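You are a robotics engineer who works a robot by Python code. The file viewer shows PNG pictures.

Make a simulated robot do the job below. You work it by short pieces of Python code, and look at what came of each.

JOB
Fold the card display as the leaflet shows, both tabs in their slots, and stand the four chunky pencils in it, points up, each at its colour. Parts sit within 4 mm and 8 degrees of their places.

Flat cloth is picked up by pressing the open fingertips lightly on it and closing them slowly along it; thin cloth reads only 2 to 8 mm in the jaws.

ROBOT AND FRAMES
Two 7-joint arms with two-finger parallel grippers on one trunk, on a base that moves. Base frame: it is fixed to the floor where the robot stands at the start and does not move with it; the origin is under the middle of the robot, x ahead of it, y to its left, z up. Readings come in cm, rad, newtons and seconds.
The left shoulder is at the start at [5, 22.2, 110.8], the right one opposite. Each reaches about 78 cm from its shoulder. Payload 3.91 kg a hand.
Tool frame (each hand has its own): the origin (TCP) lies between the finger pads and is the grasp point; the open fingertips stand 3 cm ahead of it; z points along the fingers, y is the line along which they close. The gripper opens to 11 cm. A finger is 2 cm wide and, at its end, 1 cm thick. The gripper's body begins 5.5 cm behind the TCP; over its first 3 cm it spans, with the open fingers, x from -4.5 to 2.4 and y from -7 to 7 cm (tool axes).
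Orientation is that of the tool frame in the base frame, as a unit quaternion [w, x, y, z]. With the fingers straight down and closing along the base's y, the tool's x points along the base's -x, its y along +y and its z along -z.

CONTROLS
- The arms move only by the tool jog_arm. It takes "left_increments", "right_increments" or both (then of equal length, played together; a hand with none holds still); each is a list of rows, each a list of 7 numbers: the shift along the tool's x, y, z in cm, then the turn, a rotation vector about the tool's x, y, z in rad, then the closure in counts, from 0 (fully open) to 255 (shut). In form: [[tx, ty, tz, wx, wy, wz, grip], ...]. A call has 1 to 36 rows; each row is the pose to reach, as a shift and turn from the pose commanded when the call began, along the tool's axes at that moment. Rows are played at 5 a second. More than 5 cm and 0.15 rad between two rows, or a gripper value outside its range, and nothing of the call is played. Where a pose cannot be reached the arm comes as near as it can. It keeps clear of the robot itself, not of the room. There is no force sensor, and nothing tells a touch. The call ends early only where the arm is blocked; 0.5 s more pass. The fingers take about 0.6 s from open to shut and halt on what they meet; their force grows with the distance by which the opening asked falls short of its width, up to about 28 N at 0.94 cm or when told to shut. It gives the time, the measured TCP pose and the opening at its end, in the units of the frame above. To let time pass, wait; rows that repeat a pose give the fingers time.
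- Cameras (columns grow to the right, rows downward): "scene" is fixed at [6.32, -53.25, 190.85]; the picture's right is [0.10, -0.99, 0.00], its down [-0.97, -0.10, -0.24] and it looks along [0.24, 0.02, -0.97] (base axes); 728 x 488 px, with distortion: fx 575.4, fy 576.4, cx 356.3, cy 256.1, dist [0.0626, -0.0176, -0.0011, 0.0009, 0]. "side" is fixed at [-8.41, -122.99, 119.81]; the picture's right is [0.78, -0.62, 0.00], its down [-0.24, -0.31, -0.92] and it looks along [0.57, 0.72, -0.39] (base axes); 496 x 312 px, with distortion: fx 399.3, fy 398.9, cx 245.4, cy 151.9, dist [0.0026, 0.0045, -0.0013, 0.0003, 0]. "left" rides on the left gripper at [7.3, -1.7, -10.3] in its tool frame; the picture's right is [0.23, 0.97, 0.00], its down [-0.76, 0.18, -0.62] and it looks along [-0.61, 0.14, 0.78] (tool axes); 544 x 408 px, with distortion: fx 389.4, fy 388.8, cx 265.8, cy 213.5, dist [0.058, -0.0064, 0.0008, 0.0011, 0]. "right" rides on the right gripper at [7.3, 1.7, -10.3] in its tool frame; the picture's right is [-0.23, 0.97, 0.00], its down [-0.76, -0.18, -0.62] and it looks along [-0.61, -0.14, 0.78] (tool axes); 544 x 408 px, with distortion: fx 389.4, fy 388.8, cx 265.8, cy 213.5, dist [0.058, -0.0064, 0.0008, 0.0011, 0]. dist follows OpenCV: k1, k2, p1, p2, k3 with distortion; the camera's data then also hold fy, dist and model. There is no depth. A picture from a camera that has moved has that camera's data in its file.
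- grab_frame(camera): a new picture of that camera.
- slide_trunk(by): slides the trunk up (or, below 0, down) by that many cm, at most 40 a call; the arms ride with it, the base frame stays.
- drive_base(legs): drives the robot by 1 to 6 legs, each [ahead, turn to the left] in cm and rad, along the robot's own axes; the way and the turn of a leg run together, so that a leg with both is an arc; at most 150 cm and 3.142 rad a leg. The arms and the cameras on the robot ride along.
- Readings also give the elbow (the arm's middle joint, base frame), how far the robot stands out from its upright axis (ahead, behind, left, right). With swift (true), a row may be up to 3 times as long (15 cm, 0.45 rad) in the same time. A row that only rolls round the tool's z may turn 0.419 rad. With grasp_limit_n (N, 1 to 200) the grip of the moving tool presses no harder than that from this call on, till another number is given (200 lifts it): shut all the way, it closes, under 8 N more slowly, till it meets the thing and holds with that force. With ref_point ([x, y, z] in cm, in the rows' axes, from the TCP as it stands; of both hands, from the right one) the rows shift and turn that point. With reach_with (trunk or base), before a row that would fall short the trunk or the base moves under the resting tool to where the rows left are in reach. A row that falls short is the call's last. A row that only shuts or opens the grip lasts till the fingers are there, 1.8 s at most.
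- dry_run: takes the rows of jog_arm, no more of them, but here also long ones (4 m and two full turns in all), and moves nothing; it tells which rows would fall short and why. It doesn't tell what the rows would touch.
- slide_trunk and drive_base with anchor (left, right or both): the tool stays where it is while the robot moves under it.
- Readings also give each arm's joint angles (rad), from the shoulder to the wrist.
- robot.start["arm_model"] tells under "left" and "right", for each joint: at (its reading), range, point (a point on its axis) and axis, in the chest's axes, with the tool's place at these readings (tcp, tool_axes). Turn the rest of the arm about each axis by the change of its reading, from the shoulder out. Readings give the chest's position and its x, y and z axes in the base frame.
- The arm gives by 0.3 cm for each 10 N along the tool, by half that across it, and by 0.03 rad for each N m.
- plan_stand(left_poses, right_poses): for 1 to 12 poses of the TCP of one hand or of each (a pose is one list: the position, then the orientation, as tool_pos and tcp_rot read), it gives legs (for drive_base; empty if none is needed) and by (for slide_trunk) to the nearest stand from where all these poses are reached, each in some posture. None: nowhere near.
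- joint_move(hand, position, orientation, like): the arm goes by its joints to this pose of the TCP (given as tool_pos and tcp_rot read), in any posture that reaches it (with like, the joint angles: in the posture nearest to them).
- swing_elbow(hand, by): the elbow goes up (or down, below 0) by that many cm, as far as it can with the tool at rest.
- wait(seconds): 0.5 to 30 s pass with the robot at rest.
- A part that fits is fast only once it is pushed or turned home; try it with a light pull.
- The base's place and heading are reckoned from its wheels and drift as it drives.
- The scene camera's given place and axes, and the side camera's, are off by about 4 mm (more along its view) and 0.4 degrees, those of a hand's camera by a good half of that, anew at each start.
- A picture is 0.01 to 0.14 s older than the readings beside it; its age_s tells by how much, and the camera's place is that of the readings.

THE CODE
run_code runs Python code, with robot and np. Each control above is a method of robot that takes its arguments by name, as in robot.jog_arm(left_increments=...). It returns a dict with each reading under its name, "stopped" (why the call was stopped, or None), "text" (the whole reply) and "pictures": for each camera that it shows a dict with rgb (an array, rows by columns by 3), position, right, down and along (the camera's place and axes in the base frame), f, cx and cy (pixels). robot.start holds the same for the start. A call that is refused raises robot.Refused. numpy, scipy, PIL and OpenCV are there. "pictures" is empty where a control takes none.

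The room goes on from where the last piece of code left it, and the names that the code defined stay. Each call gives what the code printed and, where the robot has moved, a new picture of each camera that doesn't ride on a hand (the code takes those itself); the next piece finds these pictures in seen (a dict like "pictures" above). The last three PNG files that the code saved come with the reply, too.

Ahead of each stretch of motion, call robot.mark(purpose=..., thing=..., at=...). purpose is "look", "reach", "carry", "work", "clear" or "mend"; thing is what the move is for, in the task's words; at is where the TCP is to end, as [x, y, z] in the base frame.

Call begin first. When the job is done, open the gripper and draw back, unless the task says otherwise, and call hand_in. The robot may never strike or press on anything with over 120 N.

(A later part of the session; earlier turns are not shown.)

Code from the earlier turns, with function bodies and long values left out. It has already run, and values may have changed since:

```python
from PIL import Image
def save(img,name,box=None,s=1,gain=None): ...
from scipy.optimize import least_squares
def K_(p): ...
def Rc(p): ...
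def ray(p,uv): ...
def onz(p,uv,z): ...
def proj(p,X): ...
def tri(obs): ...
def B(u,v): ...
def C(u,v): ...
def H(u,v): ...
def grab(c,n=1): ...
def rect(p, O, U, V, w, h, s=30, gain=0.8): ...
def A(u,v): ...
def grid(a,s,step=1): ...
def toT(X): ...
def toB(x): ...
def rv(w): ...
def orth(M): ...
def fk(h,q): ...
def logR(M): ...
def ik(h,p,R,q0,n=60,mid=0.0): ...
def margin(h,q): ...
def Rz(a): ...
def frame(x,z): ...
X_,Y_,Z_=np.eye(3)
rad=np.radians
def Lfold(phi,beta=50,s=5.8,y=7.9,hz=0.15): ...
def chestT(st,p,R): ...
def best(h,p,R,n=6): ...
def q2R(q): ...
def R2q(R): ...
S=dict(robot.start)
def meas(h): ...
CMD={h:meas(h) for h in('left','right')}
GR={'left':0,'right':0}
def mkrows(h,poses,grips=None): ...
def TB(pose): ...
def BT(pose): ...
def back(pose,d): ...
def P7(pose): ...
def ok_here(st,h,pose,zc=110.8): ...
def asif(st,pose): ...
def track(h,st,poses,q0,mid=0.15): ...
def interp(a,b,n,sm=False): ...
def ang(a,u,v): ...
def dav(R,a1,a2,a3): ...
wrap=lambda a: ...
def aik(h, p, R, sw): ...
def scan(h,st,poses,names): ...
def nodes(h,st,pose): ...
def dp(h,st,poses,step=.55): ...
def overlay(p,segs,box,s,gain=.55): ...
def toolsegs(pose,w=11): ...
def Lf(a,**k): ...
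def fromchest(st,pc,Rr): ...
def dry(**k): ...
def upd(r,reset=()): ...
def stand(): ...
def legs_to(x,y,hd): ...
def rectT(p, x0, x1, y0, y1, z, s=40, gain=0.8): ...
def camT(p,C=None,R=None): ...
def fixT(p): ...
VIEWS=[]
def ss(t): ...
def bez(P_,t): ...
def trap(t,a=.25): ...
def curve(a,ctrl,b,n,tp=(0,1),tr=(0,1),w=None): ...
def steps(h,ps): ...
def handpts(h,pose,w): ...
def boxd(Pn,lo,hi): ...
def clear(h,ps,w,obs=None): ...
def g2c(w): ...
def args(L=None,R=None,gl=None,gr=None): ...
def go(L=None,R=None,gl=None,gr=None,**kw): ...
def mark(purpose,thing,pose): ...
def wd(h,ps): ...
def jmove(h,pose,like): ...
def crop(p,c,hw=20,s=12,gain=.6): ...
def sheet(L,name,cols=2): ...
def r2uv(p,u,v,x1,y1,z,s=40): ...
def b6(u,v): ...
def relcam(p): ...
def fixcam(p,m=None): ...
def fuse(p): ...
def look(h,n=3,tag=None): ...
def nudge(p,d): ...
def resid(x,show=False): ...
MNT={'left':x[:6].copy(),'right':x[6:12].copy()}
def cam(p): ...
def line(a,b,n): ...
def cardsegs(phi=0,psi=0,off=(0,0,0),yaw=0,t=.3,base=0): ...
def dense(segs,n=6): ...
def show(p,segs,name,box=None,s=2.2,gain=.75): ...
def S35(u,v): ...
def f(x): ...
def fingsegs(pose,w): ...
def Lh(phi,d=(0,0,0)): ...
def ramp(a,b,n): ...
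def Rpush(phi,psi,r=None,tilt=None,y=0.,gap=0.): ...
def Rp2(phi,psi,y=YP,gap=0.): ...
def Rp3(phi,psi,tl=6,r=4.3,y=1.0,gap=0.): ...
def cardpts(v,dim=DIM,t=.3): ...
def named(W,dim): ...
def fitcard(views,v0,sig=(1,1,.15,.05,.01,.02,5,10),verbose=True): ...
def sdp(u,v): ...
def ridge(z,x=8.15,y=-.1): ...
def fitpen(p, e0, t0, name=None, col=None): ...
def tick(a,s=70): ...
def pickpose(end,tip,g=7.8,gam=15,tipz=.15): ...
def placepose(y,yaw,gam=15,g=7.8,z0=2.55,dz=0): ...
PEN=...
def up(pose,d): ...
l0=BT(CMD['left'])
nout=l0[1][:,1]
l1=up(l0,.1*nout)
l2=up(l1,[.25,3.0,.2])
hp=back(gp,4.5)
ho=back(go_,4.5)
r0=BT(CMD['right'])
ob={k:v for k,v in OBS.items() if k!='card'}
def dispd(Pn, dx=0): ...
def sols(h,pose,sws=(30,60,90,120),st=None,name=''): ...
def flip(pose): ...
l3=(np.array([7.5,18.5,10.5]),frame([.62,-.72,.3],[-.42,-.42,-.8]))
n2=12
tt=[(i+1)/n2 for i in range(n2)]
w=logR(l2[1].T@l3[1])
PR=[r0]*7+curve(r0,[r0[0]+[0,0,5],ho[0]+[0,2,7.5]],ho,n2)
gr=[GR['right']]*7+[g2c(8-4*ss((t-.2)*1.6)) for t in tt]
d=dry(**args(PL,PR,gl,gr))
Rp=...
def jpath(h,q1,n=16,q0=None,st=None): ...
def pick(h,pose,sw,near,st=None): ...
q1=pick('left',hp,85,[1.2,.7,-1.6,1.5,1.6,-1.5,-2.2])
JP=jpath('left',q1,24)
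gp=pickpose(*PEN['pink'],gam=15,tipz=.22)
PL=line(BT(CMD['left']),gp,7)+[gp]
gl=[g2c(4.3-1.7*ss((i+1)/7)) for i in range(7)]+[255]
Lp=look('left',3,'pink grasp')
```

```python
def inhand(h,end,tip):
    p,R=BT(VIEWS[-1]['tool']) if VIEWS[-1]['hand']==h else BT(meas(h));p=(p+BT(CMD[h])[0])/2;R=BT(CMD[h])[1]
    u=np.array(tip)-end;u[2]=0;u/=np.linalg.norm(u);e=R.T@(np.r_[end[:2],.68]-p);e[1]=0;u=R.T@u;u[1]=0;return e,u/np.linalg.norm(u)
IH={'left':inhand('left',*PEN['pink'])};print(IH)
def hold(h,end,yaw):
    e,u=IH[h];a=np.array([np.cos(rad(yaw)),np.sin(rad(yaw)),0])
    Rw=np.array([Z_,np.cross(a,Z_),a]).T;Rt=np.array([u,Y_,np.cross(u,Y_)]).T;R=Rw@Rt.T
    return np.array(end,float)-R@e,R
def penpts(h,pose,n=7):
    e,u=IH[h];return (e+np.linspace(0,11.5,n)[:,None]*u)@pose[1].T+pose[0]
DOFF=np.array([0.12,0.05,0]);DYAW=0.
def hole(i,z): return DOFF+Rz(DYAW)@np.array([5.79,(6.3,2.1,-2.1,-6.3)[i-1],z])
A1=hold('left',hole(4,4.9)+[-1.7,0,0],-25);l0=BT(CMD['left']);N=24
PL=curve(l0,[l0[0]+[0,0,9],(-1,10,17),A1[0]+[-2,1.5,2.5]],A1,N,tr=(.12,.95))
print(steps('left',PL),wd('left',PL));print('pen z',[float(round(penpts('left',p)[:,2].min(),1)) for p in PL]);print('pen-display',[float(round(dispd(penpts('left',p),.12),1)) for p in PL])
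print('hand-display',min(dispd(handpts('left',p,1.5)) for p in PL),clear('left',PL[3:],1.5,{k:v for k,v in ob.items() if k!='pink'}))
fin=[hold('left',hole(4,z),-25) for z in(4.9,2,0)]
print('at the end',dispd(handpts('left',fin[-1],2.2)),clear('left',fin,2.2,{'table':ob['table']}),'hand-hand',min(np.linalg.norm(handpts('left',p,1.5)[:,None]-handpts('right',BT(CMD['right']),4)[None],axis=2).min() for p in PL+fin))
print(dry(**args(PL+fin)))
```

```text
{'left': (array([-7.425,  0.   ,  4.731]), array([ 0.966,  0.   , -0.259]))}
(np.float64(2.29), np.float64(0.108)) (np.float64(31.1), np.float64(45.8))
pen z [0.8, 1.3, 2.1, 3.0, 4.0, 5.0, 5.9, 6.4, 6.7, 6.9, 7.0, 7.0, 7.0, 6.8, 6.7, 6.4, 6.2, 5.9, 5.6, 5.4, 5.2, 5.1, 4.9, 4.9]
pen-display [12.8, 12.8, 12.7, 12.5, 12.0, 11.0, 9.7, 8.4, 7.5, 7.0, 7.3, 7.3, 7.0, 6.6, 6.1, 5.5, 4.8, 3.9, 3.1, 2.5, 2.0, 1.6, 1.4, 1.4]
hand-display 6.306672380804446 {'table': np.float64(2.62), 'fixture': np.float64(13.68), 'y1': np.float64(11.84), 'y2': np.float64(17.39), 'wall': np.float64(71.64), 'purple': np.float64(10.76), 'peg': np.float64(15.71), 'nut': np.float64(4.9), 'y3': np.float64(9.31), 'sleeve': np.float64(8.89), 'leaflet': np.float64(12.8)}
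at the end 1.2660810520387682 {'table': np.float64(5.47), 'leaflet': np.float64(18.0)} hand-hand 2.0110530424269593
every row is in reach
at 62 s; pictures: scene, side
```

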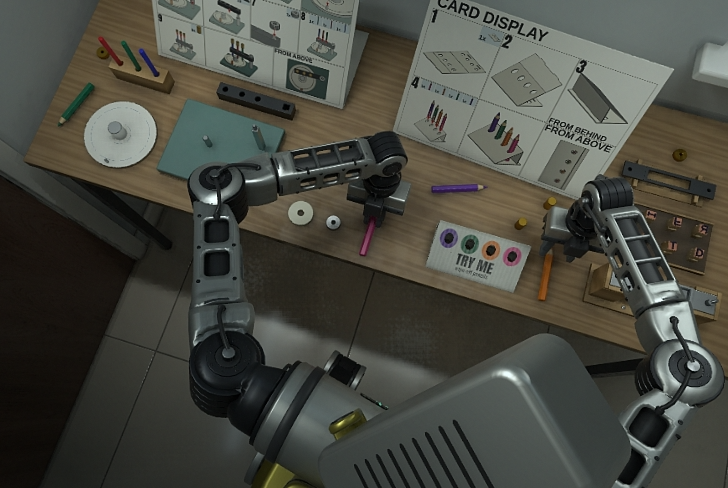

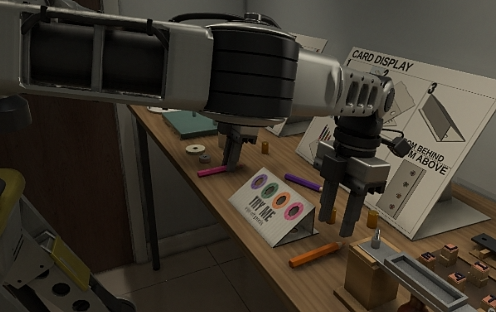

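```python
go_=pickpose(*PEN['orange'],gam=10,tipz=.22)
PR=line(BT(CMD['right']),go_,7)+[go_];gr=[g2c(4.0-1.4*ss((i+1)/7)) for i in range(7)]+[255]
print(clear('right',PR,3,ob),dispd(handpts('right',go_,3),.12))
mark('reach','orange pencil',go_);go(None,PR,None,gr)
Rp=look('right',3,'orange grasp');save(Rp['rgb'],'a.png',None,2.2,.8)
IH['right']=inhand('right',*PEN['orange']);print(IH)
W1=hold('right',[2.5,-16,4.5],22)
sols('right',W1,name='wait');sols('right',hold('right',hole(3,4.9),15),name='ins')
```

```text
{'table': np.float64(0.1), 'fixture': np.float64(2.16), 'y1': np.float64(5.13), 'y2': np.float64(7.62), 'wall': np.float64(106.8), 'purple': np.float64(12.26), 'pink': np.float64(30.4), 'peg': np.float64(2.34), 'nut': np.float64(37.45), 'y3': np.float64(35.42), 'sleeve': np.float64(43.04), 'leaflet': np.float64(8.1)} 2.0096200208400212
right at [  8.54 -13.98   3.17] err [ 0.06 -0.01 -0.06] rot err [ 0.004 -0.001  0.004] w 1.44 q [1.389, 0.3, -1.815, 0.972, -1.473, 1.386, 0.398] elbow [-13. -25.  32.]
right joints allow a turn about the tool's z of [2.618, -3.316]
t 64.1 chest [-5.71, -54.88, 115.17]
{'left': (array([-7.425,  0.   ,  4.731]), array([ 0.966,  0.   , -0.259])), 'right': (array([-7.68 ,  0.   ,  3.927]), array([ 0.985,  0.   , -0.174]))}
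right wait
   sw 30 [-0.2  0.4  0.   2.1 -2.   0.6 -0.7] | [-0.2  0.4  0.   2.1  1.2 -0.6  2.4]
   sw 60 [-0.1  0.8 -0.3  2.1 -2.3  0.2 -0.1]
   sw 90 [ 0.4  1.2 -1.1  2.1  2.1  0.3  2.1] | [ 0.4  1.2 -1.1  2.1 -1.  -0.3 -1.1]
   sw 120 [ 1.5  1.1 -2.4  2.1  2.   0.7  2.5] | [ 1.5  1.1 -2.4  2.1 -1.2 -0.7 -0.7]
right ins
   sw 30 [ 0.1  0.4 -0.7  2.1  2.8  0.6  0.7] | [ 0.1  0.4 -0.7  2.1 -0.3 -0.6 -2.4]
   sw 60 [ 0.5  0.7 -1.2  2.1  2.6  0.8  1.3] | [ 0.5  0.7 -1.2  2.1 -0.6 -0.8 -1.8]
   sw 90 [ 1.1  0.7 -1.9  2.1  2.5  1.1  1.8] | [ 1.1  0.7 -1.9  2.1 -0.6 -1.1 -1.3]
   sw 120 [ 1.6  0.4 -2.4  2.1  2.6  1.3  2.3] | [ 1.6  0.4 -2.4  2.1 -0.5 -1.3 -0.9]
at 64 s; pictures: scene, side, a.png
```

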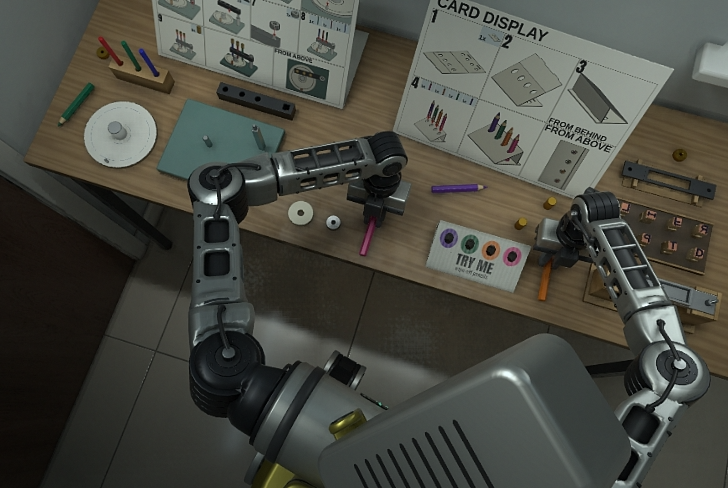

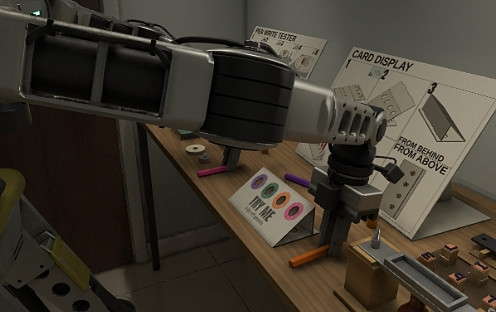

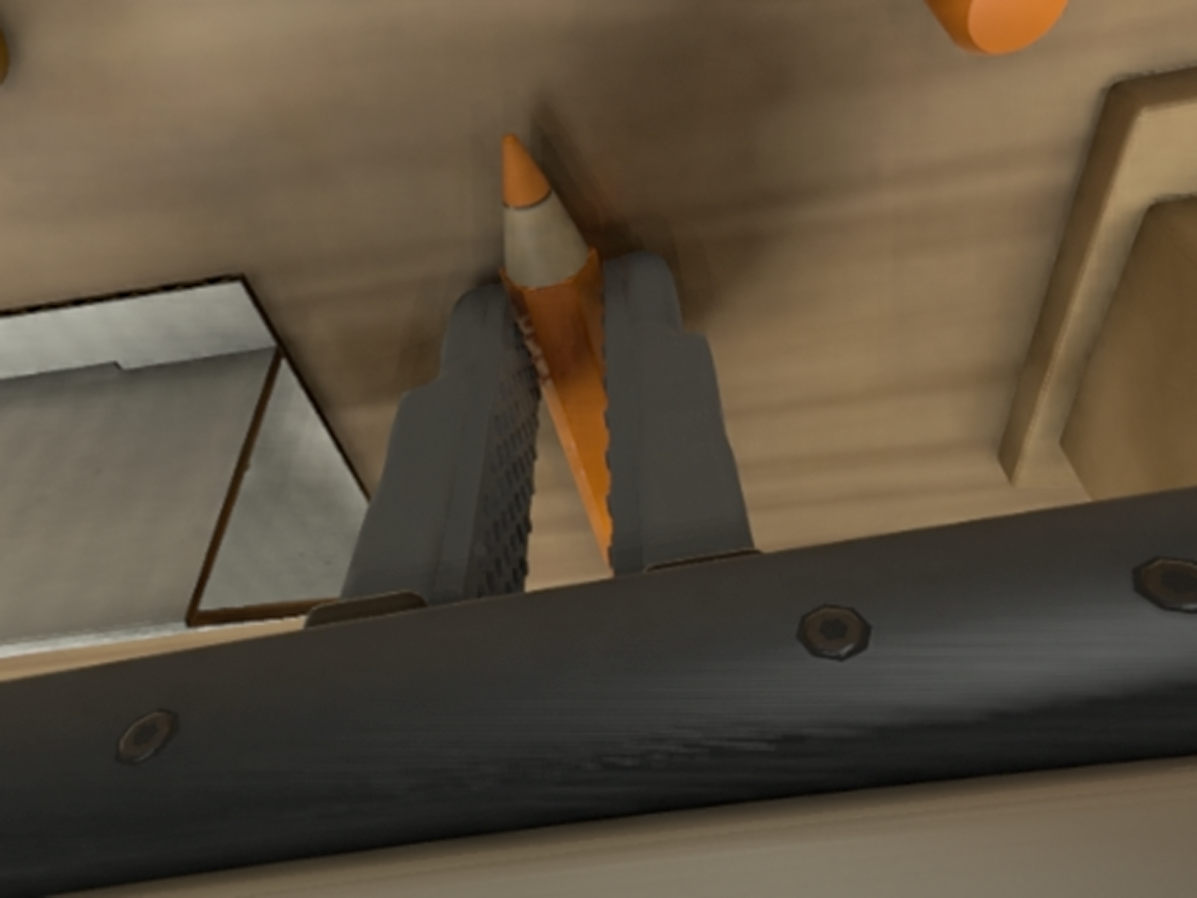

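```python
def jcurve(h,mids,q1,target,n,prof=None):
    st=stand();q0=np.array(S[h+'_joint angles']);a=BT(CMD[h])
    F=lambda q:fromchest(st,*fk(h,q)[:2]);f0=F(q0);f1=F(q1)
    d0=(a[0]-f0[0],logR(a[1]@f0[1].T));d1=(target[0]-f1[0],logR(target[1]@f1[1].T));out=[]
    for i in range(1,n+1):
        t=trap(i/n) if prof is None else prof(i/n);p,R=F(bez([q0,*mids,q1],t));out.append((p+d0[0]*(1-t)+d1[0]*t,rv(d0[1]*(1-t)+d1[1]*t)@R))
    return out
W1=hold('right',[2.0,-15,4.5],14);r0=BT(CMD['right']);q0=np.array(S['right_joint angles'])
ql=pick('right',up(r0,[-2,-1,11]),90,q0);N=26
PL=curve(l0,[l0[0]+[0,0,9],(-1,10,17),A1[0]+[-2,1.5,2.5]],A1,N,tr=(.12,.95))
insR=[hold('right',hole(3,z)+[dx,0,0],10) for z,dx in((4.9,-2),(4.9,0),(0,0))]
for sw in(65,75,85,95):
    q1=pick('right',W1,sw,[.5,1,-1.2,2.1,-.8,-.6,-1.4]);PR=jcurve('right',[ql],q1,W1,N)
    print(sw,q1.round(2),steps('right',PR),'pen z',min(penpts('right',p)[:,2].min() for p in PR[2:]).round(1),{k:float(v) for k,v in clear('right',PR[2:],1.5,ob).items() if v<6},min(dispd(handpts('right',p,1.5),.12) for p in PR).round(1),min(dispd(penpts('right',p),.12) for p in PR).round(1))
    print('   ',dry(**args(None,PR+insR)))
print([tuple(p[0].round(0).tolist()) for p in PR[::2]])
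```

```text
65 [-0.04  0.92 -0.55  2.17 -0.42 -0.36 -1.97] (np.float64(3.07), np.float64(0.201)) pen z 1.3 {'table': 0.73, 'fixture': 2.21, 'y1': 5.74, 'peg': 3.17} 0.0 0.0
    every row is in reach
75 [ 0.13  1.04 -0.77  2.17 -0.66 -0.45 -1.62] (np.float64(2.65), np.float64(0.184)) pen z 0.9 {'table': 0.73, 'fixture': 2.19, 'y1': 5.75, 'peg': 3.16} 0.0 0.0
    every row is in reach
85 [ 0.39  1.13 -1.09  2.17 -0.8  -0.55 -1.38] (np.float64(2.36), np.float64(0.173)) pen z 0.2 {'table': 0.74, 'fixture': 2.18, 'y1': 5.76, 'peg': 3.14} 0.0 0.0
    every row is in reach
95 [ 0.75  1.17 -1.51  2.17 -0.87 -0.67 -1.2 ] (np.float64(2.16), np.float64(0.164)) pen z -0.0 {'table': 0.75, 'fixture': 2.16, 'y1': 5.63, 'peg': 3.13} 0.0 0.0
    every row is in reach
[(8.0, -14.0, 3.0), (8.0, -14.0, 4.0), (8.0, -14.0, 5.0), (8.0, -13.0, 6.0), (7.0, -12.0, 6.0), (7.0, -10.0, 6.0), (6.0, -8.0, 6.0), (5.0, -6.0, 6.0), (4.0, -5.0, 8.0), (4.0, -6.0, 10.0), (2.0, -9.0, 12.0), (1.0, -13.0, 13.0), (-0.0, -15.0, 13.0)]
at 64 s; pictures: scene, side
```

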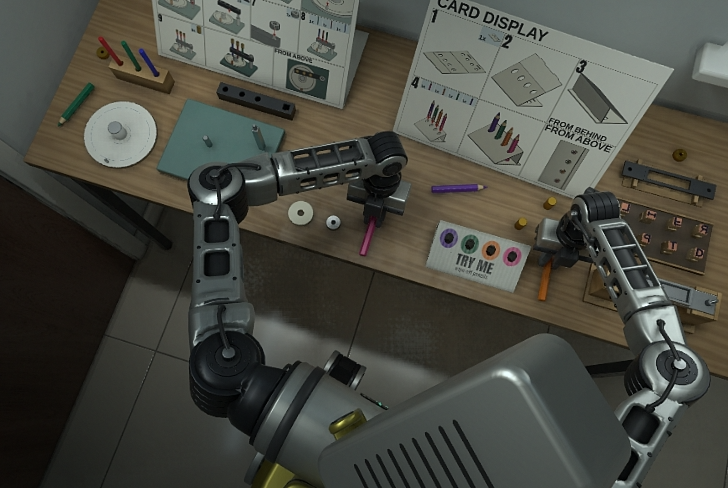

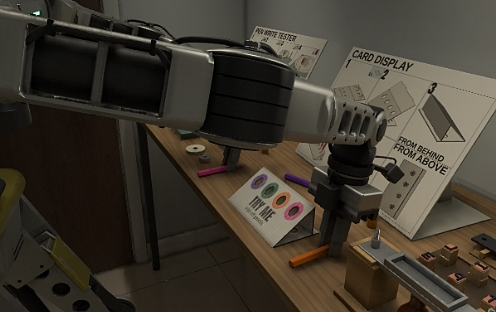

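```python
def rbez(Rs,t):
    Rs=list(Rs)
    while len(Rs)>1: Rs=[a@rv(logR(a.T@b)*t) for a,b in zip(Rs[:-1],Rs[1:])]
    return Rs[0]
def curve2(a,ctrl,b,n,Rm,tp=(0,1),tr=(0,1)):
    return [(bez([a[0],*ctrl,b[0]],trap((i/n-tp[0])/(tp[1]-tp[0]))),rbez([a[1],*Rm,b[1]],trap((i/n-tr[0])/(tr[1]-tr[0])))) for i in range(1,n+1)]
def aim(yaw,pitch):
    a=np.array([np.cos(rad(yaw)),np.sin(rad(yaw)),0]);z=np.cos(rad(pitch))*a-np.sin(rad(pitch))*Z_;return frame(np.cos(rad(pitch))*Z_+np.sin(rad(pitch))*a,z)
for yw,pt in((20,45),(45,40),(65,35),(85,35)):
    PR=curve2(r0,[r0[0]+[0,0,11],(5,-14,18)],W1,N,[aim(yw,pt)],tr=(.12,1))
    print(yw,steps('right',PR),'pen z',min(penpts('right',p)[:,2].min() for p in PR[3:]).round(1),{k:float(v) for k,v in clear('right',PR[3:],1.5,ob).items() if v<6},min(dispd(handpts('right',p,1.5),.12) for p in PR).round(1),min(dispd(penpts('right',p),.12) for p in PR).round(1))
    print('   ',dry(**args(None,PR)),'|',dry(**args(None,PR+insR))[:150])
    tr_=track('right',stand(),PR,q0,0.0);print('    own',[tuple(q[4:].round(1).tolist()) for q,e,_ in tr_[8::2]])
```

```text
20 (np.float64(1.3), np.float64(0.106)) pen z 2.6 {'table': 2.1, 'fixture': 2.15, 'peg': 3.5} 2.7 4.9
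    every row is in reach | right hand would fall short: row 27, 28, 29 (row 27: the arm would meet the robot's body; short by 3.7 cm and 0.017 rad; another posture of the arm re
    own [(-1.6, 1.2, 0.6), (-1.8, 1.1, 0.7), (-2.0, 0.9, 0.8), (-2.3, 0.8, 0.9), (-2.7, 0.7, 1.1), (-2.8, 0.7, 1.0), (-2.8, 0.6, 0.5), (-2.8, 0.4, 0.3), (-2.8, 0.4, 0.2)]
45 (np.float64(1.3), np.float64(0.121)) pen z 2.6 {'table': 2.1, 'fixture': 2.13, 'peg': 3.5} 2.7 4.5
    every row is in reach | right hand would fall short: row 27, 28, 29 (row 27: the arm would meet the robot's body; short by 3.7 cm and 0.017 rad; another posture of the arm re
    own [(-1.6, 1.2, 0.4), (-1.7, 1.0, 0.4), (-1.9, 0.8, 0.4), (-2.1, 0.6, 0.5), (-2.4, 0.5, 0.7), (-2.8, 0.4, 0.9), (-2.8, 0.4, 0.6), (-2.8, 0.4, 0.3), (-2.8, 0.3, 0.2)]
65 (np.float64(1.3), np.float64(0.139)) pen z 2.6 {'table': 2.1, 'fixture': 2.12, 'peg': 3.5} 2.7 4.2
    every row is in reach | right hand would fall short: row 27, 28, 29 (row 27: the arm would meet the robot's body; short by 3.7 cm and 0.017 rad; another posture of the arm re
    own [(-1.5, 1.2, 0.3), (-1.6, 1.0, 0.1), (-1.6, 0.8, 0.0), (-1.7, 0.6, -0.0), (-1.9, 0.3, 0.1), (-2.5, 0.2, 0.6), (-2.8, 0.3, 0.6), (-2.8, 0.3, 0.4), (-2.8, 0.3, 0.3)]
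85 (np.float64(1.3), np.float64(0.155)) pen z 2.6 {'table': 2.09, 'fixture': 2.11, 'peg': 3.5} 2.7 4.0
    every row is in reach | every row is in reach
    own [(-1.5, 1.2, 0.1), (-1.5, 1.0, -0.1), (-1.4, 0.9, -0.3), (-1.4, 0.7, -0.5), (-1.4, 0.4, -0.5), (-1.7, 0.1, -0.3), (-2.6, 0.2, 0.4), (-2.8, 0.3, 0.4), (-2.8, 0.3, 0.3)]
at 64 s; pictures: scene, side
```

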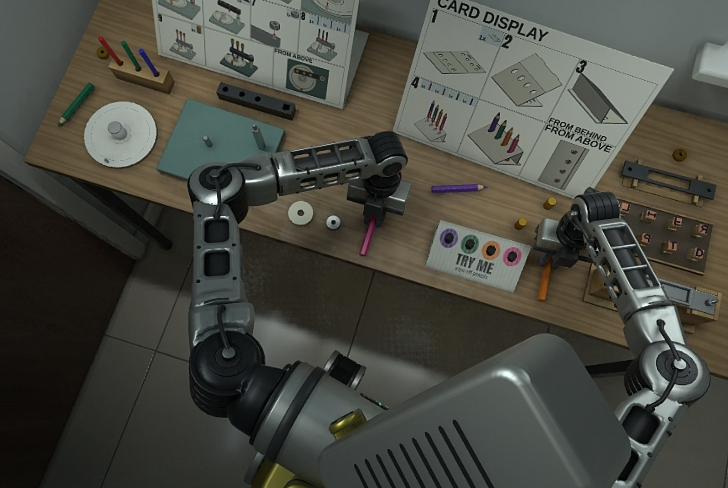

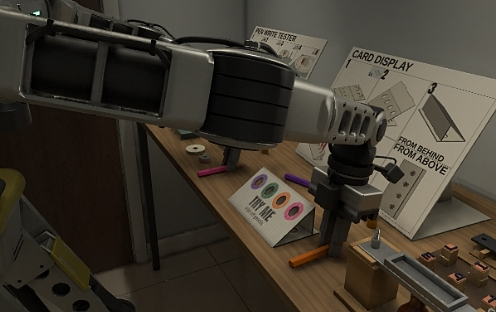

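```python
N=28
PL=curve(l0,[l0[0]+[0,0,9],(-1,10,17),A1[0]+[-2,1.5,2.5]],A1,N,tr=(.12,.95))
good={}
for yw,pt in((80,35),(88,35),(95,35),(80,25),(70,20)):
    PR=curve2(r0,[r0[0]+[0,0,11],(5,-14,18)],W1,N,[aim(yw,pt)],tr=(.1,1))
    d=dry(**args(None,PR+insR));print(yw,pt,steps('right',PR),d[:60]);good[yw,pt]=(d.startswith('every'),PR)
PR=good[88,35][1]
hh=min(np.linalg.norm(handpts('left',p,1.5)[:,None]-handpts('right',q,1.5)[None],axis=2).min() for p,q in list(zip(PL,PR))+[(f_,W1) for f_ in fin])
d=dry(**args(PL,PR));print(hh,d)
if good[88,35][0] and d.startswith('every') and steps('right',PR)[1]<.15 and hh>3:
    mark('carry','pink pencil',PL[-1]);go(PL,PR)
    Lp=look('left',3,'pink pre');Rp=look('right',3,'pink pre');sdn=grab('side',3)
    def pensegs(h,pose=None):
        pose=pose or BT(CMD[h]);e,u=IH[h];v_=np.cross(u,Y_);an=np.arange(7)*np.pi/3;ring=.78*(np.cos(an)[:,None]*Y_+np.sin(an)[:,None]*v_)
        W=lambda L:np.array(L)@pose[1].T+pose[0]
        return [(W(e+ring),(255,255,0)),(W(e+ring+9.4*u),(255,255,0)),(W([e,e+11.5*u]),(0,255,255))]
    sg=cardsegs(145,125,DOFF,DYAW)+pensegs('left')
    show(Lp,sg,'a.png');show(Rp,sg,'b.png');show(sdn,sg,'c.png',(215,130,335,260),8)
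```

```text
80 35 (np.float64(1.18), np.float64(0.138)) every row is in reach
88 35 (np.float64(1.18), np.float64(0.143)) every row is in reach
95 35 (np.float64(1.18), np.float64(0.149)) every row is in reach
80 25 (np.float64(1.18), np.float64(0.145)) every row is in reach
70 20 (np.float64(1.18), np.float64(0.144)) every row is in reach
4.301206070388679 every row is in reach
left at [ 1.91 -5.07 13.28] err [ 0.1   0.06 -0.02] rot err [0.002 0.005 0.001] w 1.45 q [1.225, 0.124, -1.934, 1.873, -0.187, -1.573, -1.302] elbow [-3. 27. 26.]
right at [ -0.56 -15.66  12.63] err [-0.1  -0.04 -0.12] rot err [-0.004  0.002 -0.001] w 1.44 q [-0.223, 0.571, -0.201, 2.166, -2.681, 0.374, 0.038] elbow [-46. -26.  12.]
left joints allow a turn about the tool's z of [2.443, -3.665]
right joints allow a turn about the tool's z of [1.92, -3.142]
t 70.3 chest [-5.71, -54.88, 115.19]
at 70 s; pictures: scene, side, a.png, b.png, c.png
```

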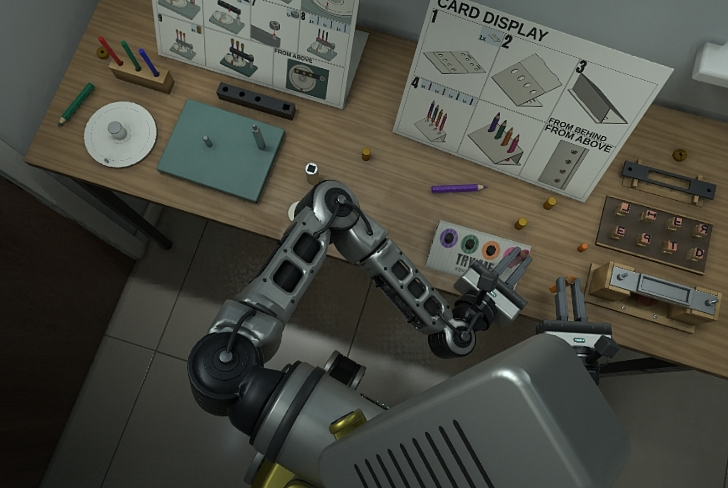

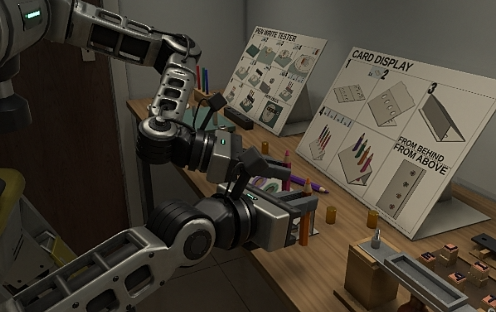

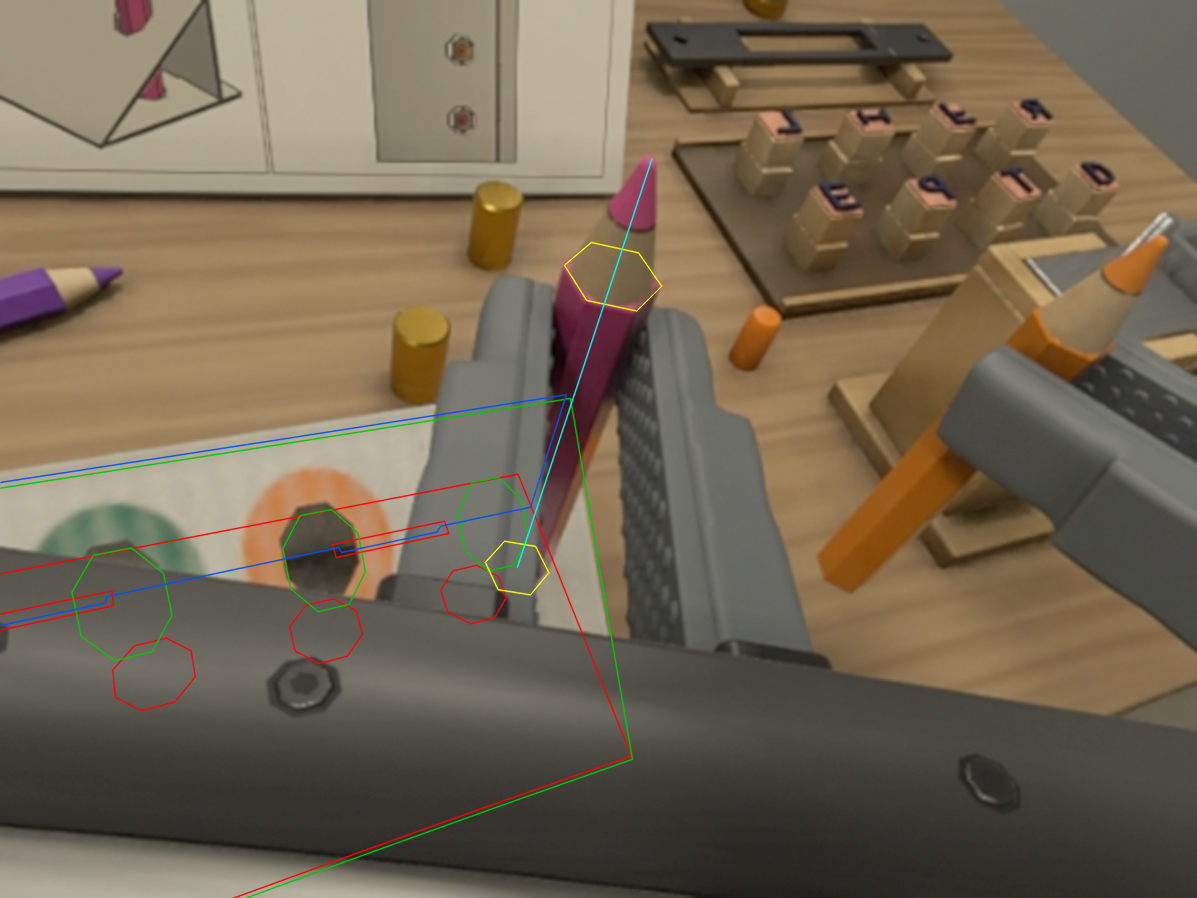

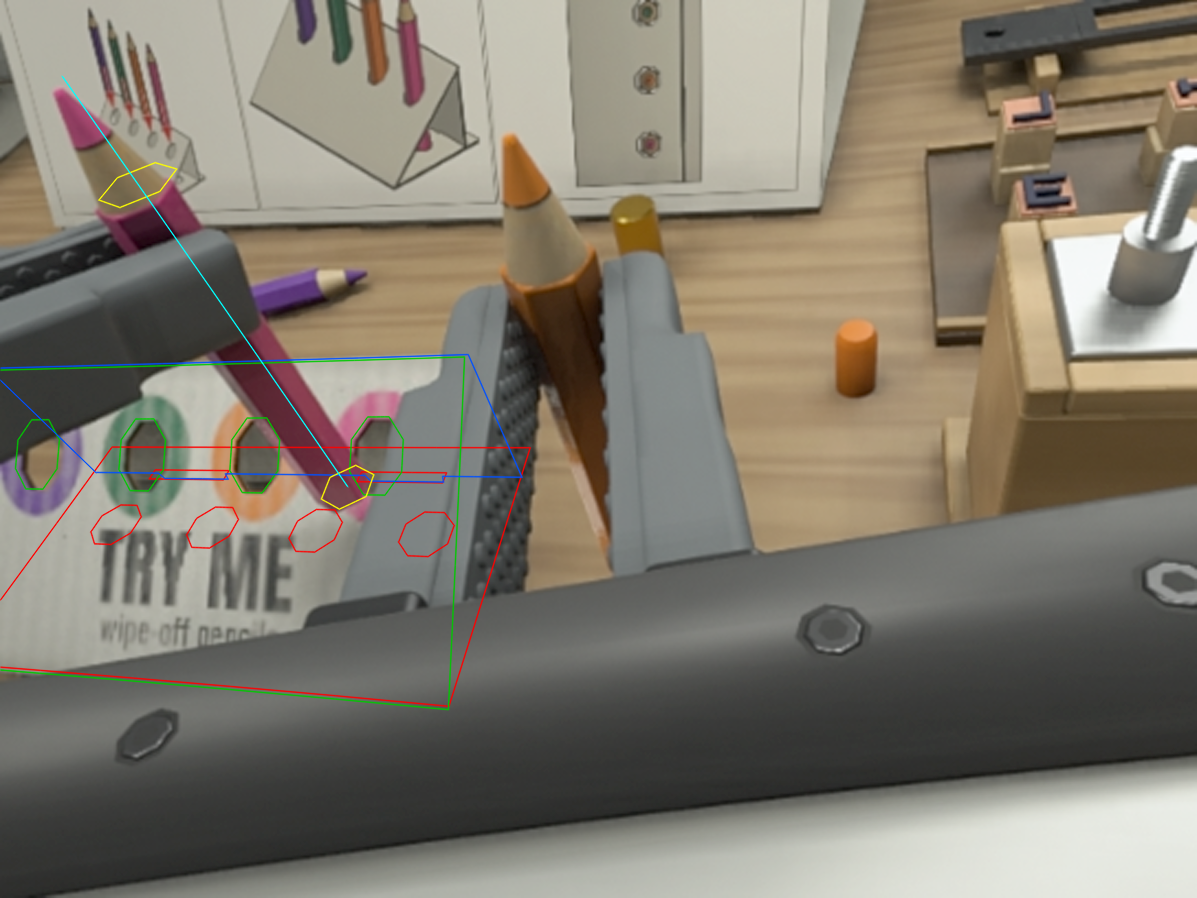

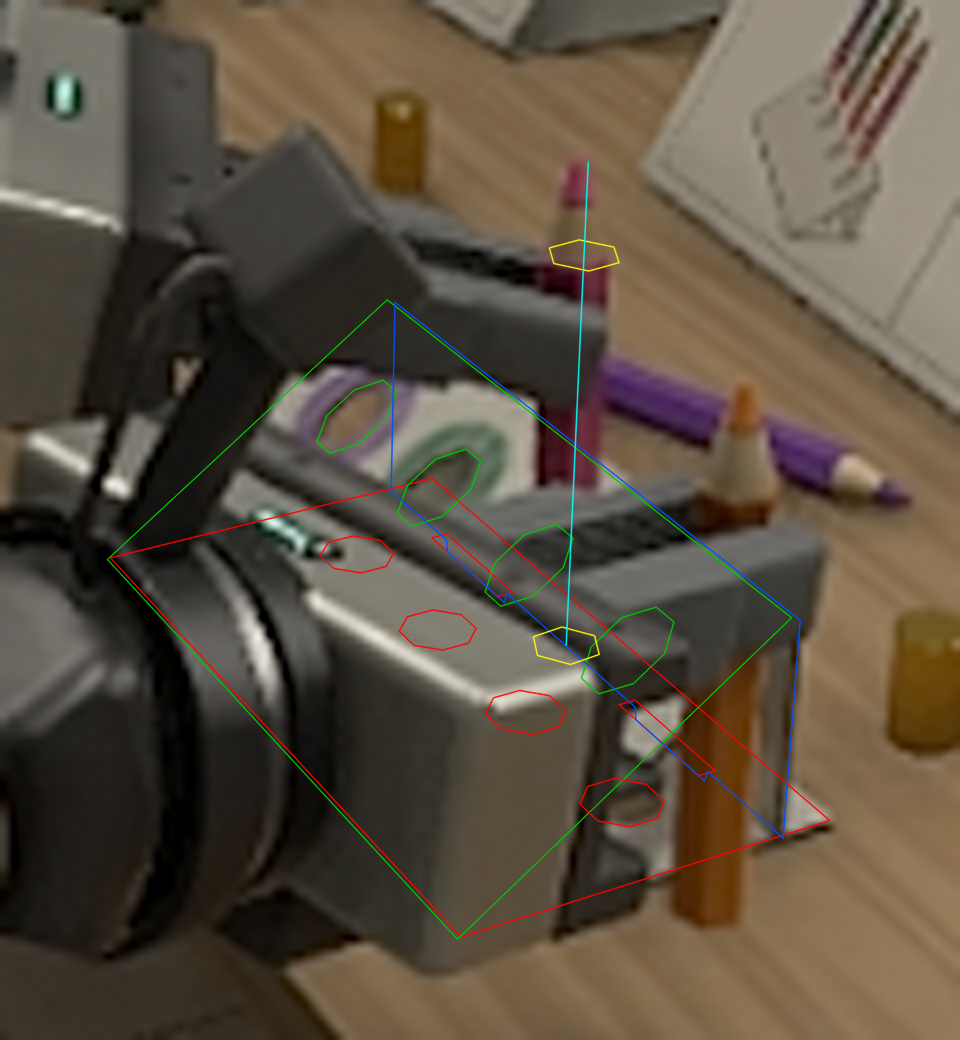

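```python
sheet([crop(Rp,(45,207),45,7,.9),crop(Rp,(140,205),45,7,.9),crop(Rp,(50,70),45,7,.9),crop(Rp,(245,95),45,7,.9)],'a.png')
sheet([crop(Lp,(145,240),45,7,.9),crop(Lp,(262,235),45,7,.9),crop(Lp,(282,105),45,7,.9),crop(Lp,(55,240),45,7,.9)],'b.png')
sheet([crop(Lp,(405,230),45,7,.9),crop(Lp,(495,140),45,7,.9)],'c.png')
```

```text
at 70 s; pictures: a.png, b.png, c.png
```

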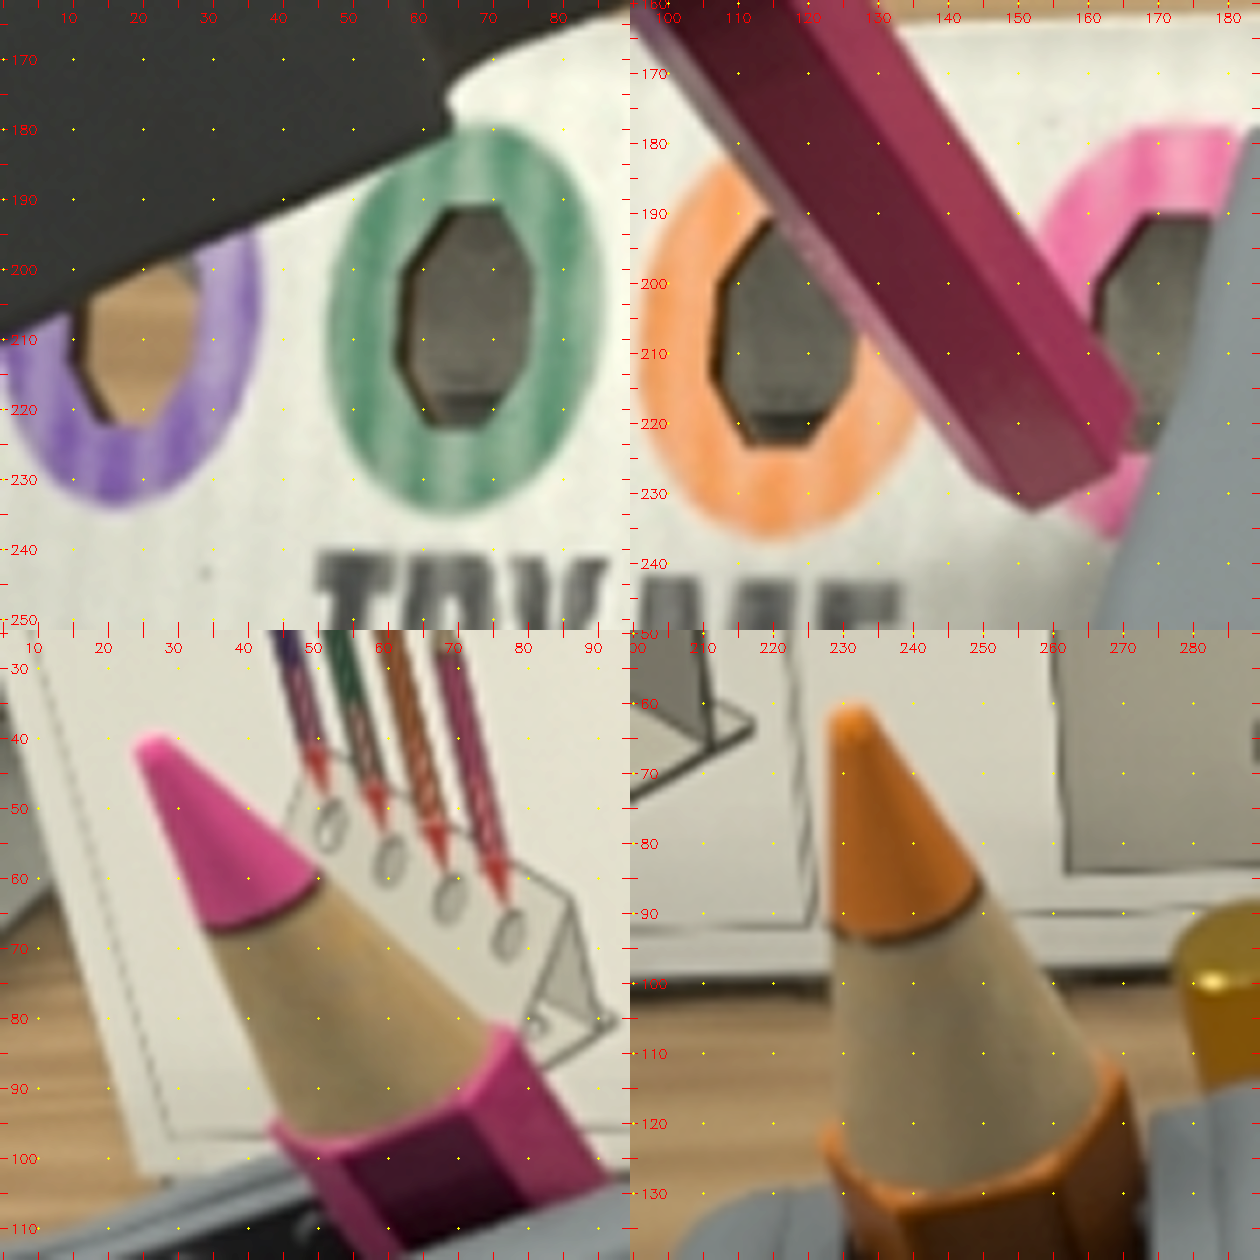

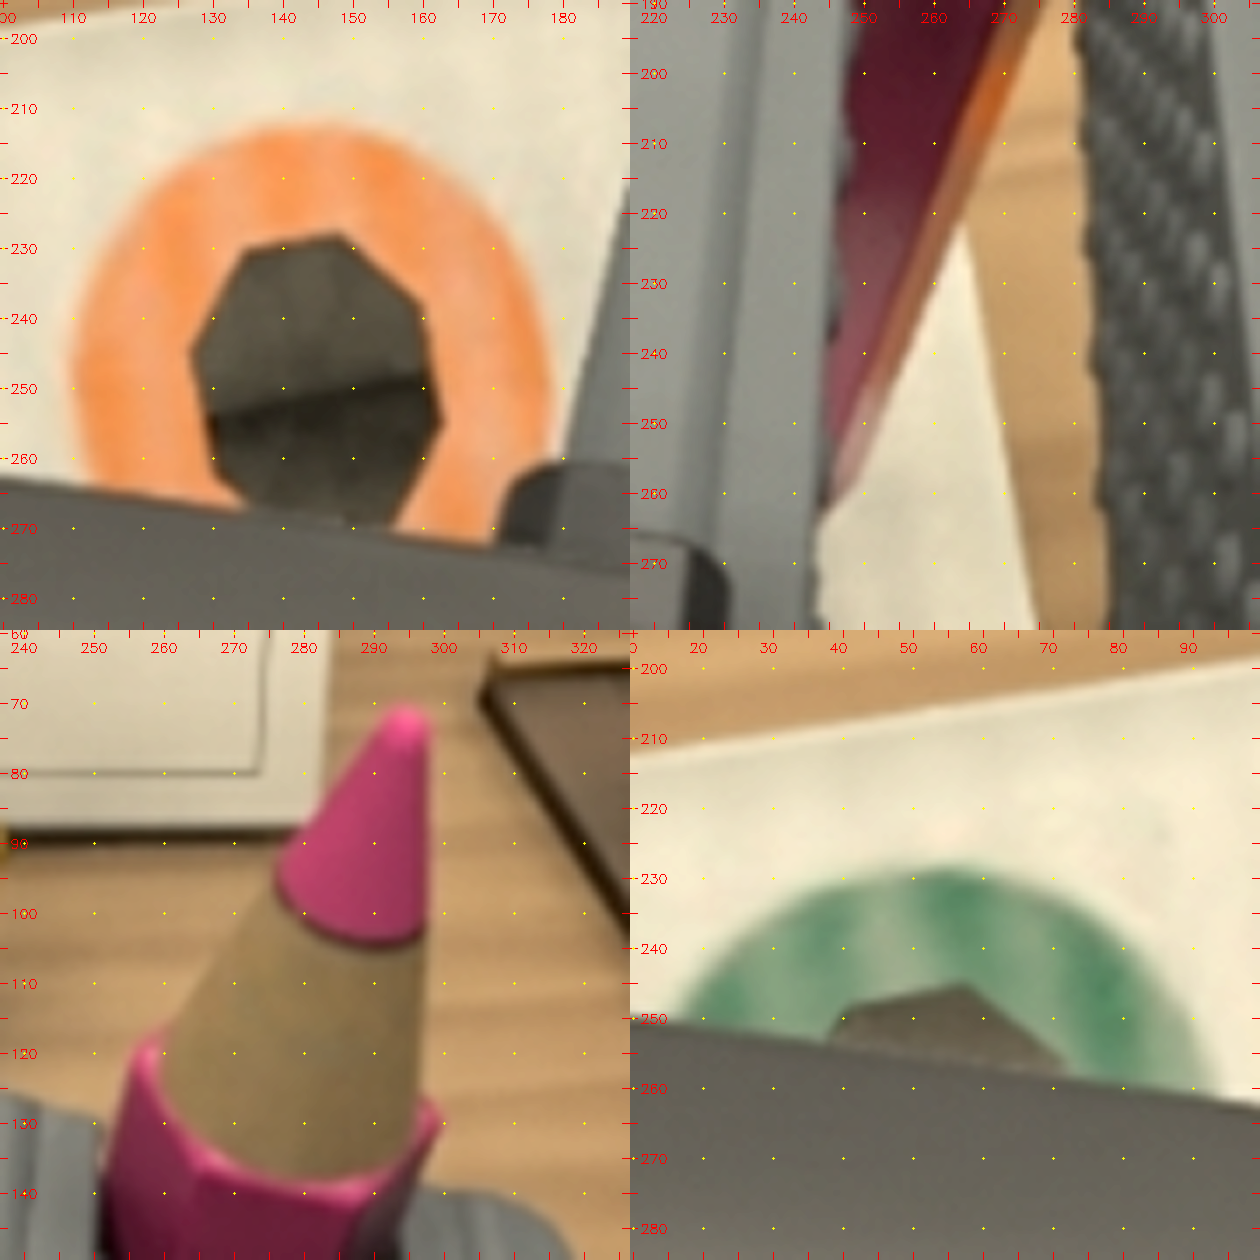

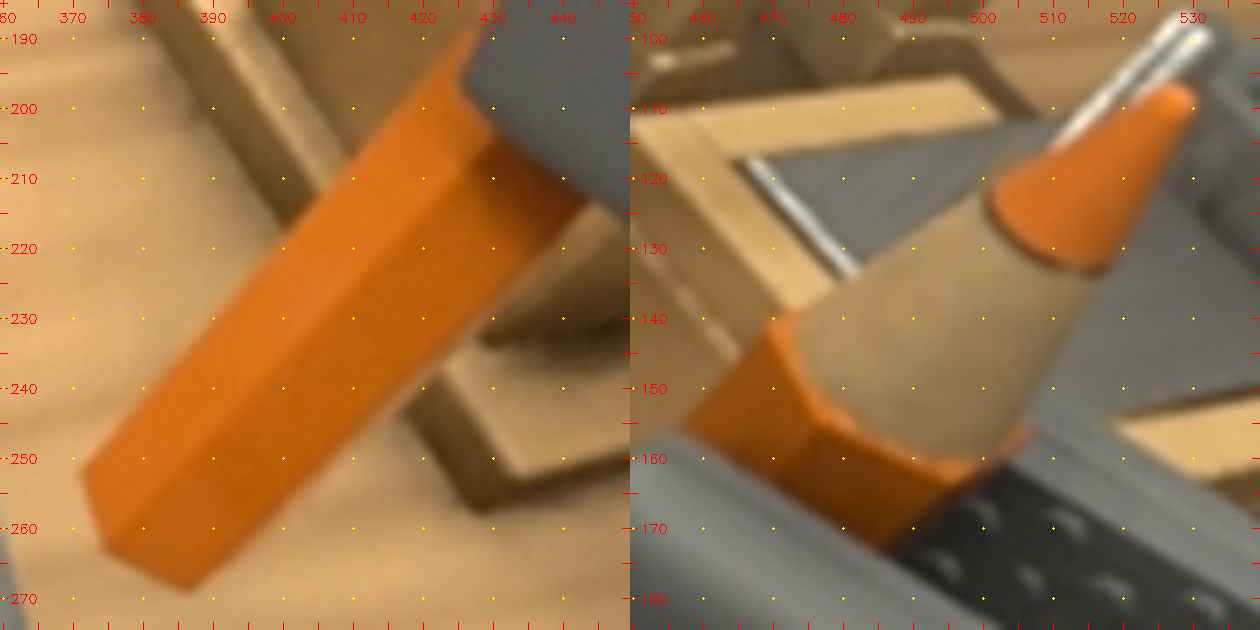

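```python
VX=dict(TL=(1,.414),TR=(1,-.414),RU=(.414,-1),RD=(-.414,-1),BR=(-1,-.414),BL=(-1,.414),LD=(-.414,1),LU=(.414,1))
YH=(6.3,2.1,-2.1,-6.3);SL=rad(35);dS=np.array([np.cos(SL),0,np.sin(SL)]);nS=np.array([-np.sin(SL),0,np.cos(SL)])
def spt(s,y): return np.array([0,0,.15])+s*dS+.15*nS+y*Y_
def fitins(views,held,D0,Dsig=(.5,.5,.06,.03),verbose=True,ihs=(.15,.05,.15,.012,.006,.15)):
    hs=list(held)
    def unpack(x):
        D=x[:4];dims=x[4:9];nd={h:x[9+6*i:15+6*i] for i,h in enumerate(('left','right'))};mt={h:x[21+6*i:27+6*i] for i,h in enumerate(('left','right'))};ih={h:x[33+6*i:39+6*i] for i,h in enumerate(hs)}
        return D,dims,nd,mt,ih
    def model(x):
        D,dims,nd,mt,ih=unpack(x);RD=Rz(D[3]);Wd=lambda p:RD@p+D[:3]
        tl={h:(BT(CMD[h])[0]+nd[h][:3],rv(nd[h][3:])@BT(CMD[h])[1]) for h in nd}
        pen={}
        for h in hs:
            e,u=IH[h];d=ih[h];Rp_=np.array([u,Y_,np.cross(u,Y_)]).T;g=e+7.8*u+Rp_@d[:3];Rp_=Rp_@rv(np.array([0,d[3],d[4]]))@rv(X_*d[5]);pen[h]=(g-7.8*Rp_[:,0],Rp_)
        def pt(k):
            if k[0]=='h': a,b=VX[k[2]] if k[2] in VX else (0,0);return Wd(spt(7.08+a*dims[0],YH[k[1]-1]+b*dims[1]))
            if k[0]=='s': return Wd(spt(k[1],k[2]))
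            if k[0]=='p': return Wd(np.array(k[1:],float))
            h=k[0];e,Rp_=pen[h]
            if k[1]=='tip': l=np.array([dims[4],0,0])
            else: l=np.array([0 if k[1]=='b' else dims[3],dims[2]*np.cos(k[2]*np.pi/3),dims[2]*np.sin(k[2]*np.pi/3)])
            return tl[h][0]+tl[h][1]@(e+Rp_@l)
        return pt,tl,pen,Wd
    def f(x,sh=False):
        D,dims,nd,mt,ih=unpack(x);pt,tl,pen,Wd=model(x);r=[]
        for p,o,lines in views:
            h=p['hand'];q=dict(p);q['tool']=tl[h];q=fixcam(q,MNT[h]+mt[h])
            e=proj(q,[pt(k) for k in o])-np.array(list(o.values()));r+=list(e.ravel()/.6);el=[]
            for (k1,k2),uv in lines:
                ln=proj(q,np.linspace(pt(k1),pt(k2),12));i=min(10,np.linalg.norm(ln-uv,axis=1).argmin());t_=ln[i+1]-ln[i];t_/=np.linalg.norm(t_);w_=np.array(uv)-ln[i];el.append(t_[0]*w_[1]-t_[1]*w_[0])
            r+=list(np.array(el)/.5)
            if sh: print(h,'rms',np.sqrt((e**2).mean()).round(2),[(k,v.round(1).tolist()) for k,v in zip(o,e) if np.abs(v).max()>1.1],np.round(el,1))
        r+=list((D-D0)/np.array(Dsig))+list((dims-np.array([1.16,.86,.78,9.42,11.4]))/np.array([.04,.03,.03,.1,.1]))
        for h in nd: r+=list(nd[h]/np.array([.1,.1,.1,.004,.004,.004]))+list(mt[h]/np.array([.04,.04,.08,.002,.002,.002]))
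        for h in hs: r+=list(ih[h]/np.array(ihs))
        return np.array(r)
    x0=np.r_[D0,1.16,.86,.78,9.42,11.4,np.zeros(24+6*len(hs))];so=least_squares(f,x0,loss='soft_l1',f_scale=2);x=so.x
    if verbose:f(x,True)
    D,dims,nd,mt,ih=unpack(x);print('D',D.round(3),'dims',dims.round(2));out={}
    cov=np.linalg.inv(so.jac.T@so.jac)
    def rel(x,h):
        pt,tl,pen,Wd=model(x);e=tl[h][0]+tl[h][1]@pen[h][0];u=tl[h][1]@pen[h][1][:,0];return np.r_[e-Wd(np.array([5.79,YH[held[h]-1],0])),u[:2]]
    for h in hs:
        v=rel(x,h);J=np.array([(rel(x+1e-4*np.eye(len(x))[i],h)-v)/1e-4 for i in range(len(x))]).T;out[h]=v
        print(h,'end - hole foot',v[:3].round(3),'lean',v[3:].round(4),'sd',np.sqrt(np.diag(J@cov@J.T)).round(3),'nudge',nd[h].round(3),'inhand',ih[h].round(3))
    print({h:mt[h].round(3) for h in mt})
    return out,D,model(x)[2],nd,mt
def Hs(i,**k): return {('h',i,n):v for n,v in k.items()}
def Pn(h,kind,d): return {(h,kind,k):v for k,v in d.items()}
oR={**Hs(2,TL=(63,191),TR=(71,190.8),RU=(75.7,200),RD=(75,213.5),BR=(68.8,222.7),BL=(60.3,222.7),LD=(55.8,213.3),LU=(56.5,200.2)),**Hs(3,LU=(107,200.3),LD=(106,213.3),BL=(111,223.3),BR=(120,223.4),RD=(126.7,213.8)),**Hs(4,TL=(168,190.2),LU=(161,200)),**Hs(1,BL=(12.7,222.2),BR=(20.5,222.5),LD=(9,213)),
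 **Pn('left','b',{-2:(143.5,227.8),-1:(152,232.8),0:(164.3,226.6),1:(167,217.5)}),**Pn('left','t',{-2:(43,95.5),-1:(53.5,99.3),0:(70.5,91.5),1:(77.5,81)}),('left','tip'):(26.5,41),
 ('right','tip'):(231,62),**Pn('right','t',{3:(227,121),4:(235,132),5:(258.5,127.5),0:(269.3,112)})}
oL={**Hs(3,TL=(134.5,230.3),TR=(148,227.5),RU=(160,238.5),RD=(162.8,255.3),LD=(130,262.5),LU=(126.7,245)),**Hs(2,TL=(41,248.3),TR=(57.5,245)),('left','tip'):(294.7,72),**Pn('left','t',{3:(256.5,119.5),-2:(265,137),-1:(288.5,140.5),0:(299.8,129)}),**Pn('left','b',{0:(248.7,259.5)}),
 ('right','tip'):(528,108),**Pn('right','b',{2:(371,252),3:(374.5,263),4:(386.5,269.3)}),**Pn('right','t',{2:(470,140),3:(475,153.5),4:(494.5,162.5),5:(506.5,157)})}
redge=(('s',0,-9),('s',10,-9))
res_,Dfit,penfit,nd,mt=fitins([(Rp,oR,[]),(Lp,oL,[(redge,(264.5,222)),(redge,(274.5,284))])],{'left':4,'right':3},np.array([.12,.05,0,0]))
```

```text
right rms 0.35 [(('right', 't', 0), [0.5, 1.2])] []
left rms 0.44 [(('left', 't', -2), [0.7, -1.1]), (('right', 't', 3), [1.3, -0.0])] [ 0.4 -0.5]
D [ 0.348  0.076 -0.023  0.004] dims [ 1.14  0.83  0.77  9.3  11.36]
left end - hole foot [-2.009  0.01   5.093] lean [-0.007  0.   ] sd [0.034 0.026 0.037 0.004 0.004] nudge [-0.03   0.019  0.035  0.003 -0.     0.001] inhand [ 0.138 -0.002 -0.09   0.008  0.     0.011]
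right end - hole foot [ -4.057 -13.09    4.514] lean [-0.003  0.009] sd [0.054 0.045 0.051 0.004 0.004] nudge [ 0.021 -0.02   0.029 -0.005 -0.    -0.002] inhand [-0.036 -0.001  0.05   0.001 -0.005 -0.064]
{'left': array([-0.003,  0.   ,  0.005,  0.   , -0.001,  0.001]), 'right': array([ 0.007,  0.005, -0.009, -0.001, -0.   , -0.001])}
at 70 s; pictures: none, as the robot has not moved
```

```python
def adopt(h,penfit):
    e,Rp_=penfit[h];IH3[h]=(e.copy(),Rp_[:,0].copy())
IH3={}
def moveend(h,d,lean=(0,0),base=None):
    # shift the pencil's end by d and take out the lean, turning about that end
    p,R=base or BT(CMD[h]);e=p+R@IH[h][0];Q=rv(np.array([lean[1],-lean[0],0]));return e+np.array(d)+Q@(p-e),Q@R
DOFF=Dfit[:3].copy();DYAW=Dfit[3]
v=res_['left'];B1=moveend('left',[-v[0],-v[1],4.8-v[2]],v[3:])
PL=line(BT(CMD['left']),B1,6)
mark('carry','pink pencil',B1);go(PL)
Lp=look('left',3,'pink at');Rp=look('right',3,'pink at')
sheet([crop(Rp,(150,195),45,7,.9),crop(Rp,(80,55),45,7,.9),crop(Lp,(145,270),45,7,.9),crop(Lp,(262,245),45,7,.9)],'a.png')
```

```text
left at [ 3.78 -5.13 12.91] err [-0.1   0.01 -0.11] rot err [ 0.002 -0.002  0.001] w 1.45 q [1.257, 0.141, -1.937, 1.831, -0.164, -1.508, -1.283] elbow [-2. 28. 27.]
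left joints allow a turn about the tool's z of [2.443, -3.665]
t 72.0 chest [-5.77, -54.67, 114.99]
at 72 s; pictures: scene, side, a.png
```

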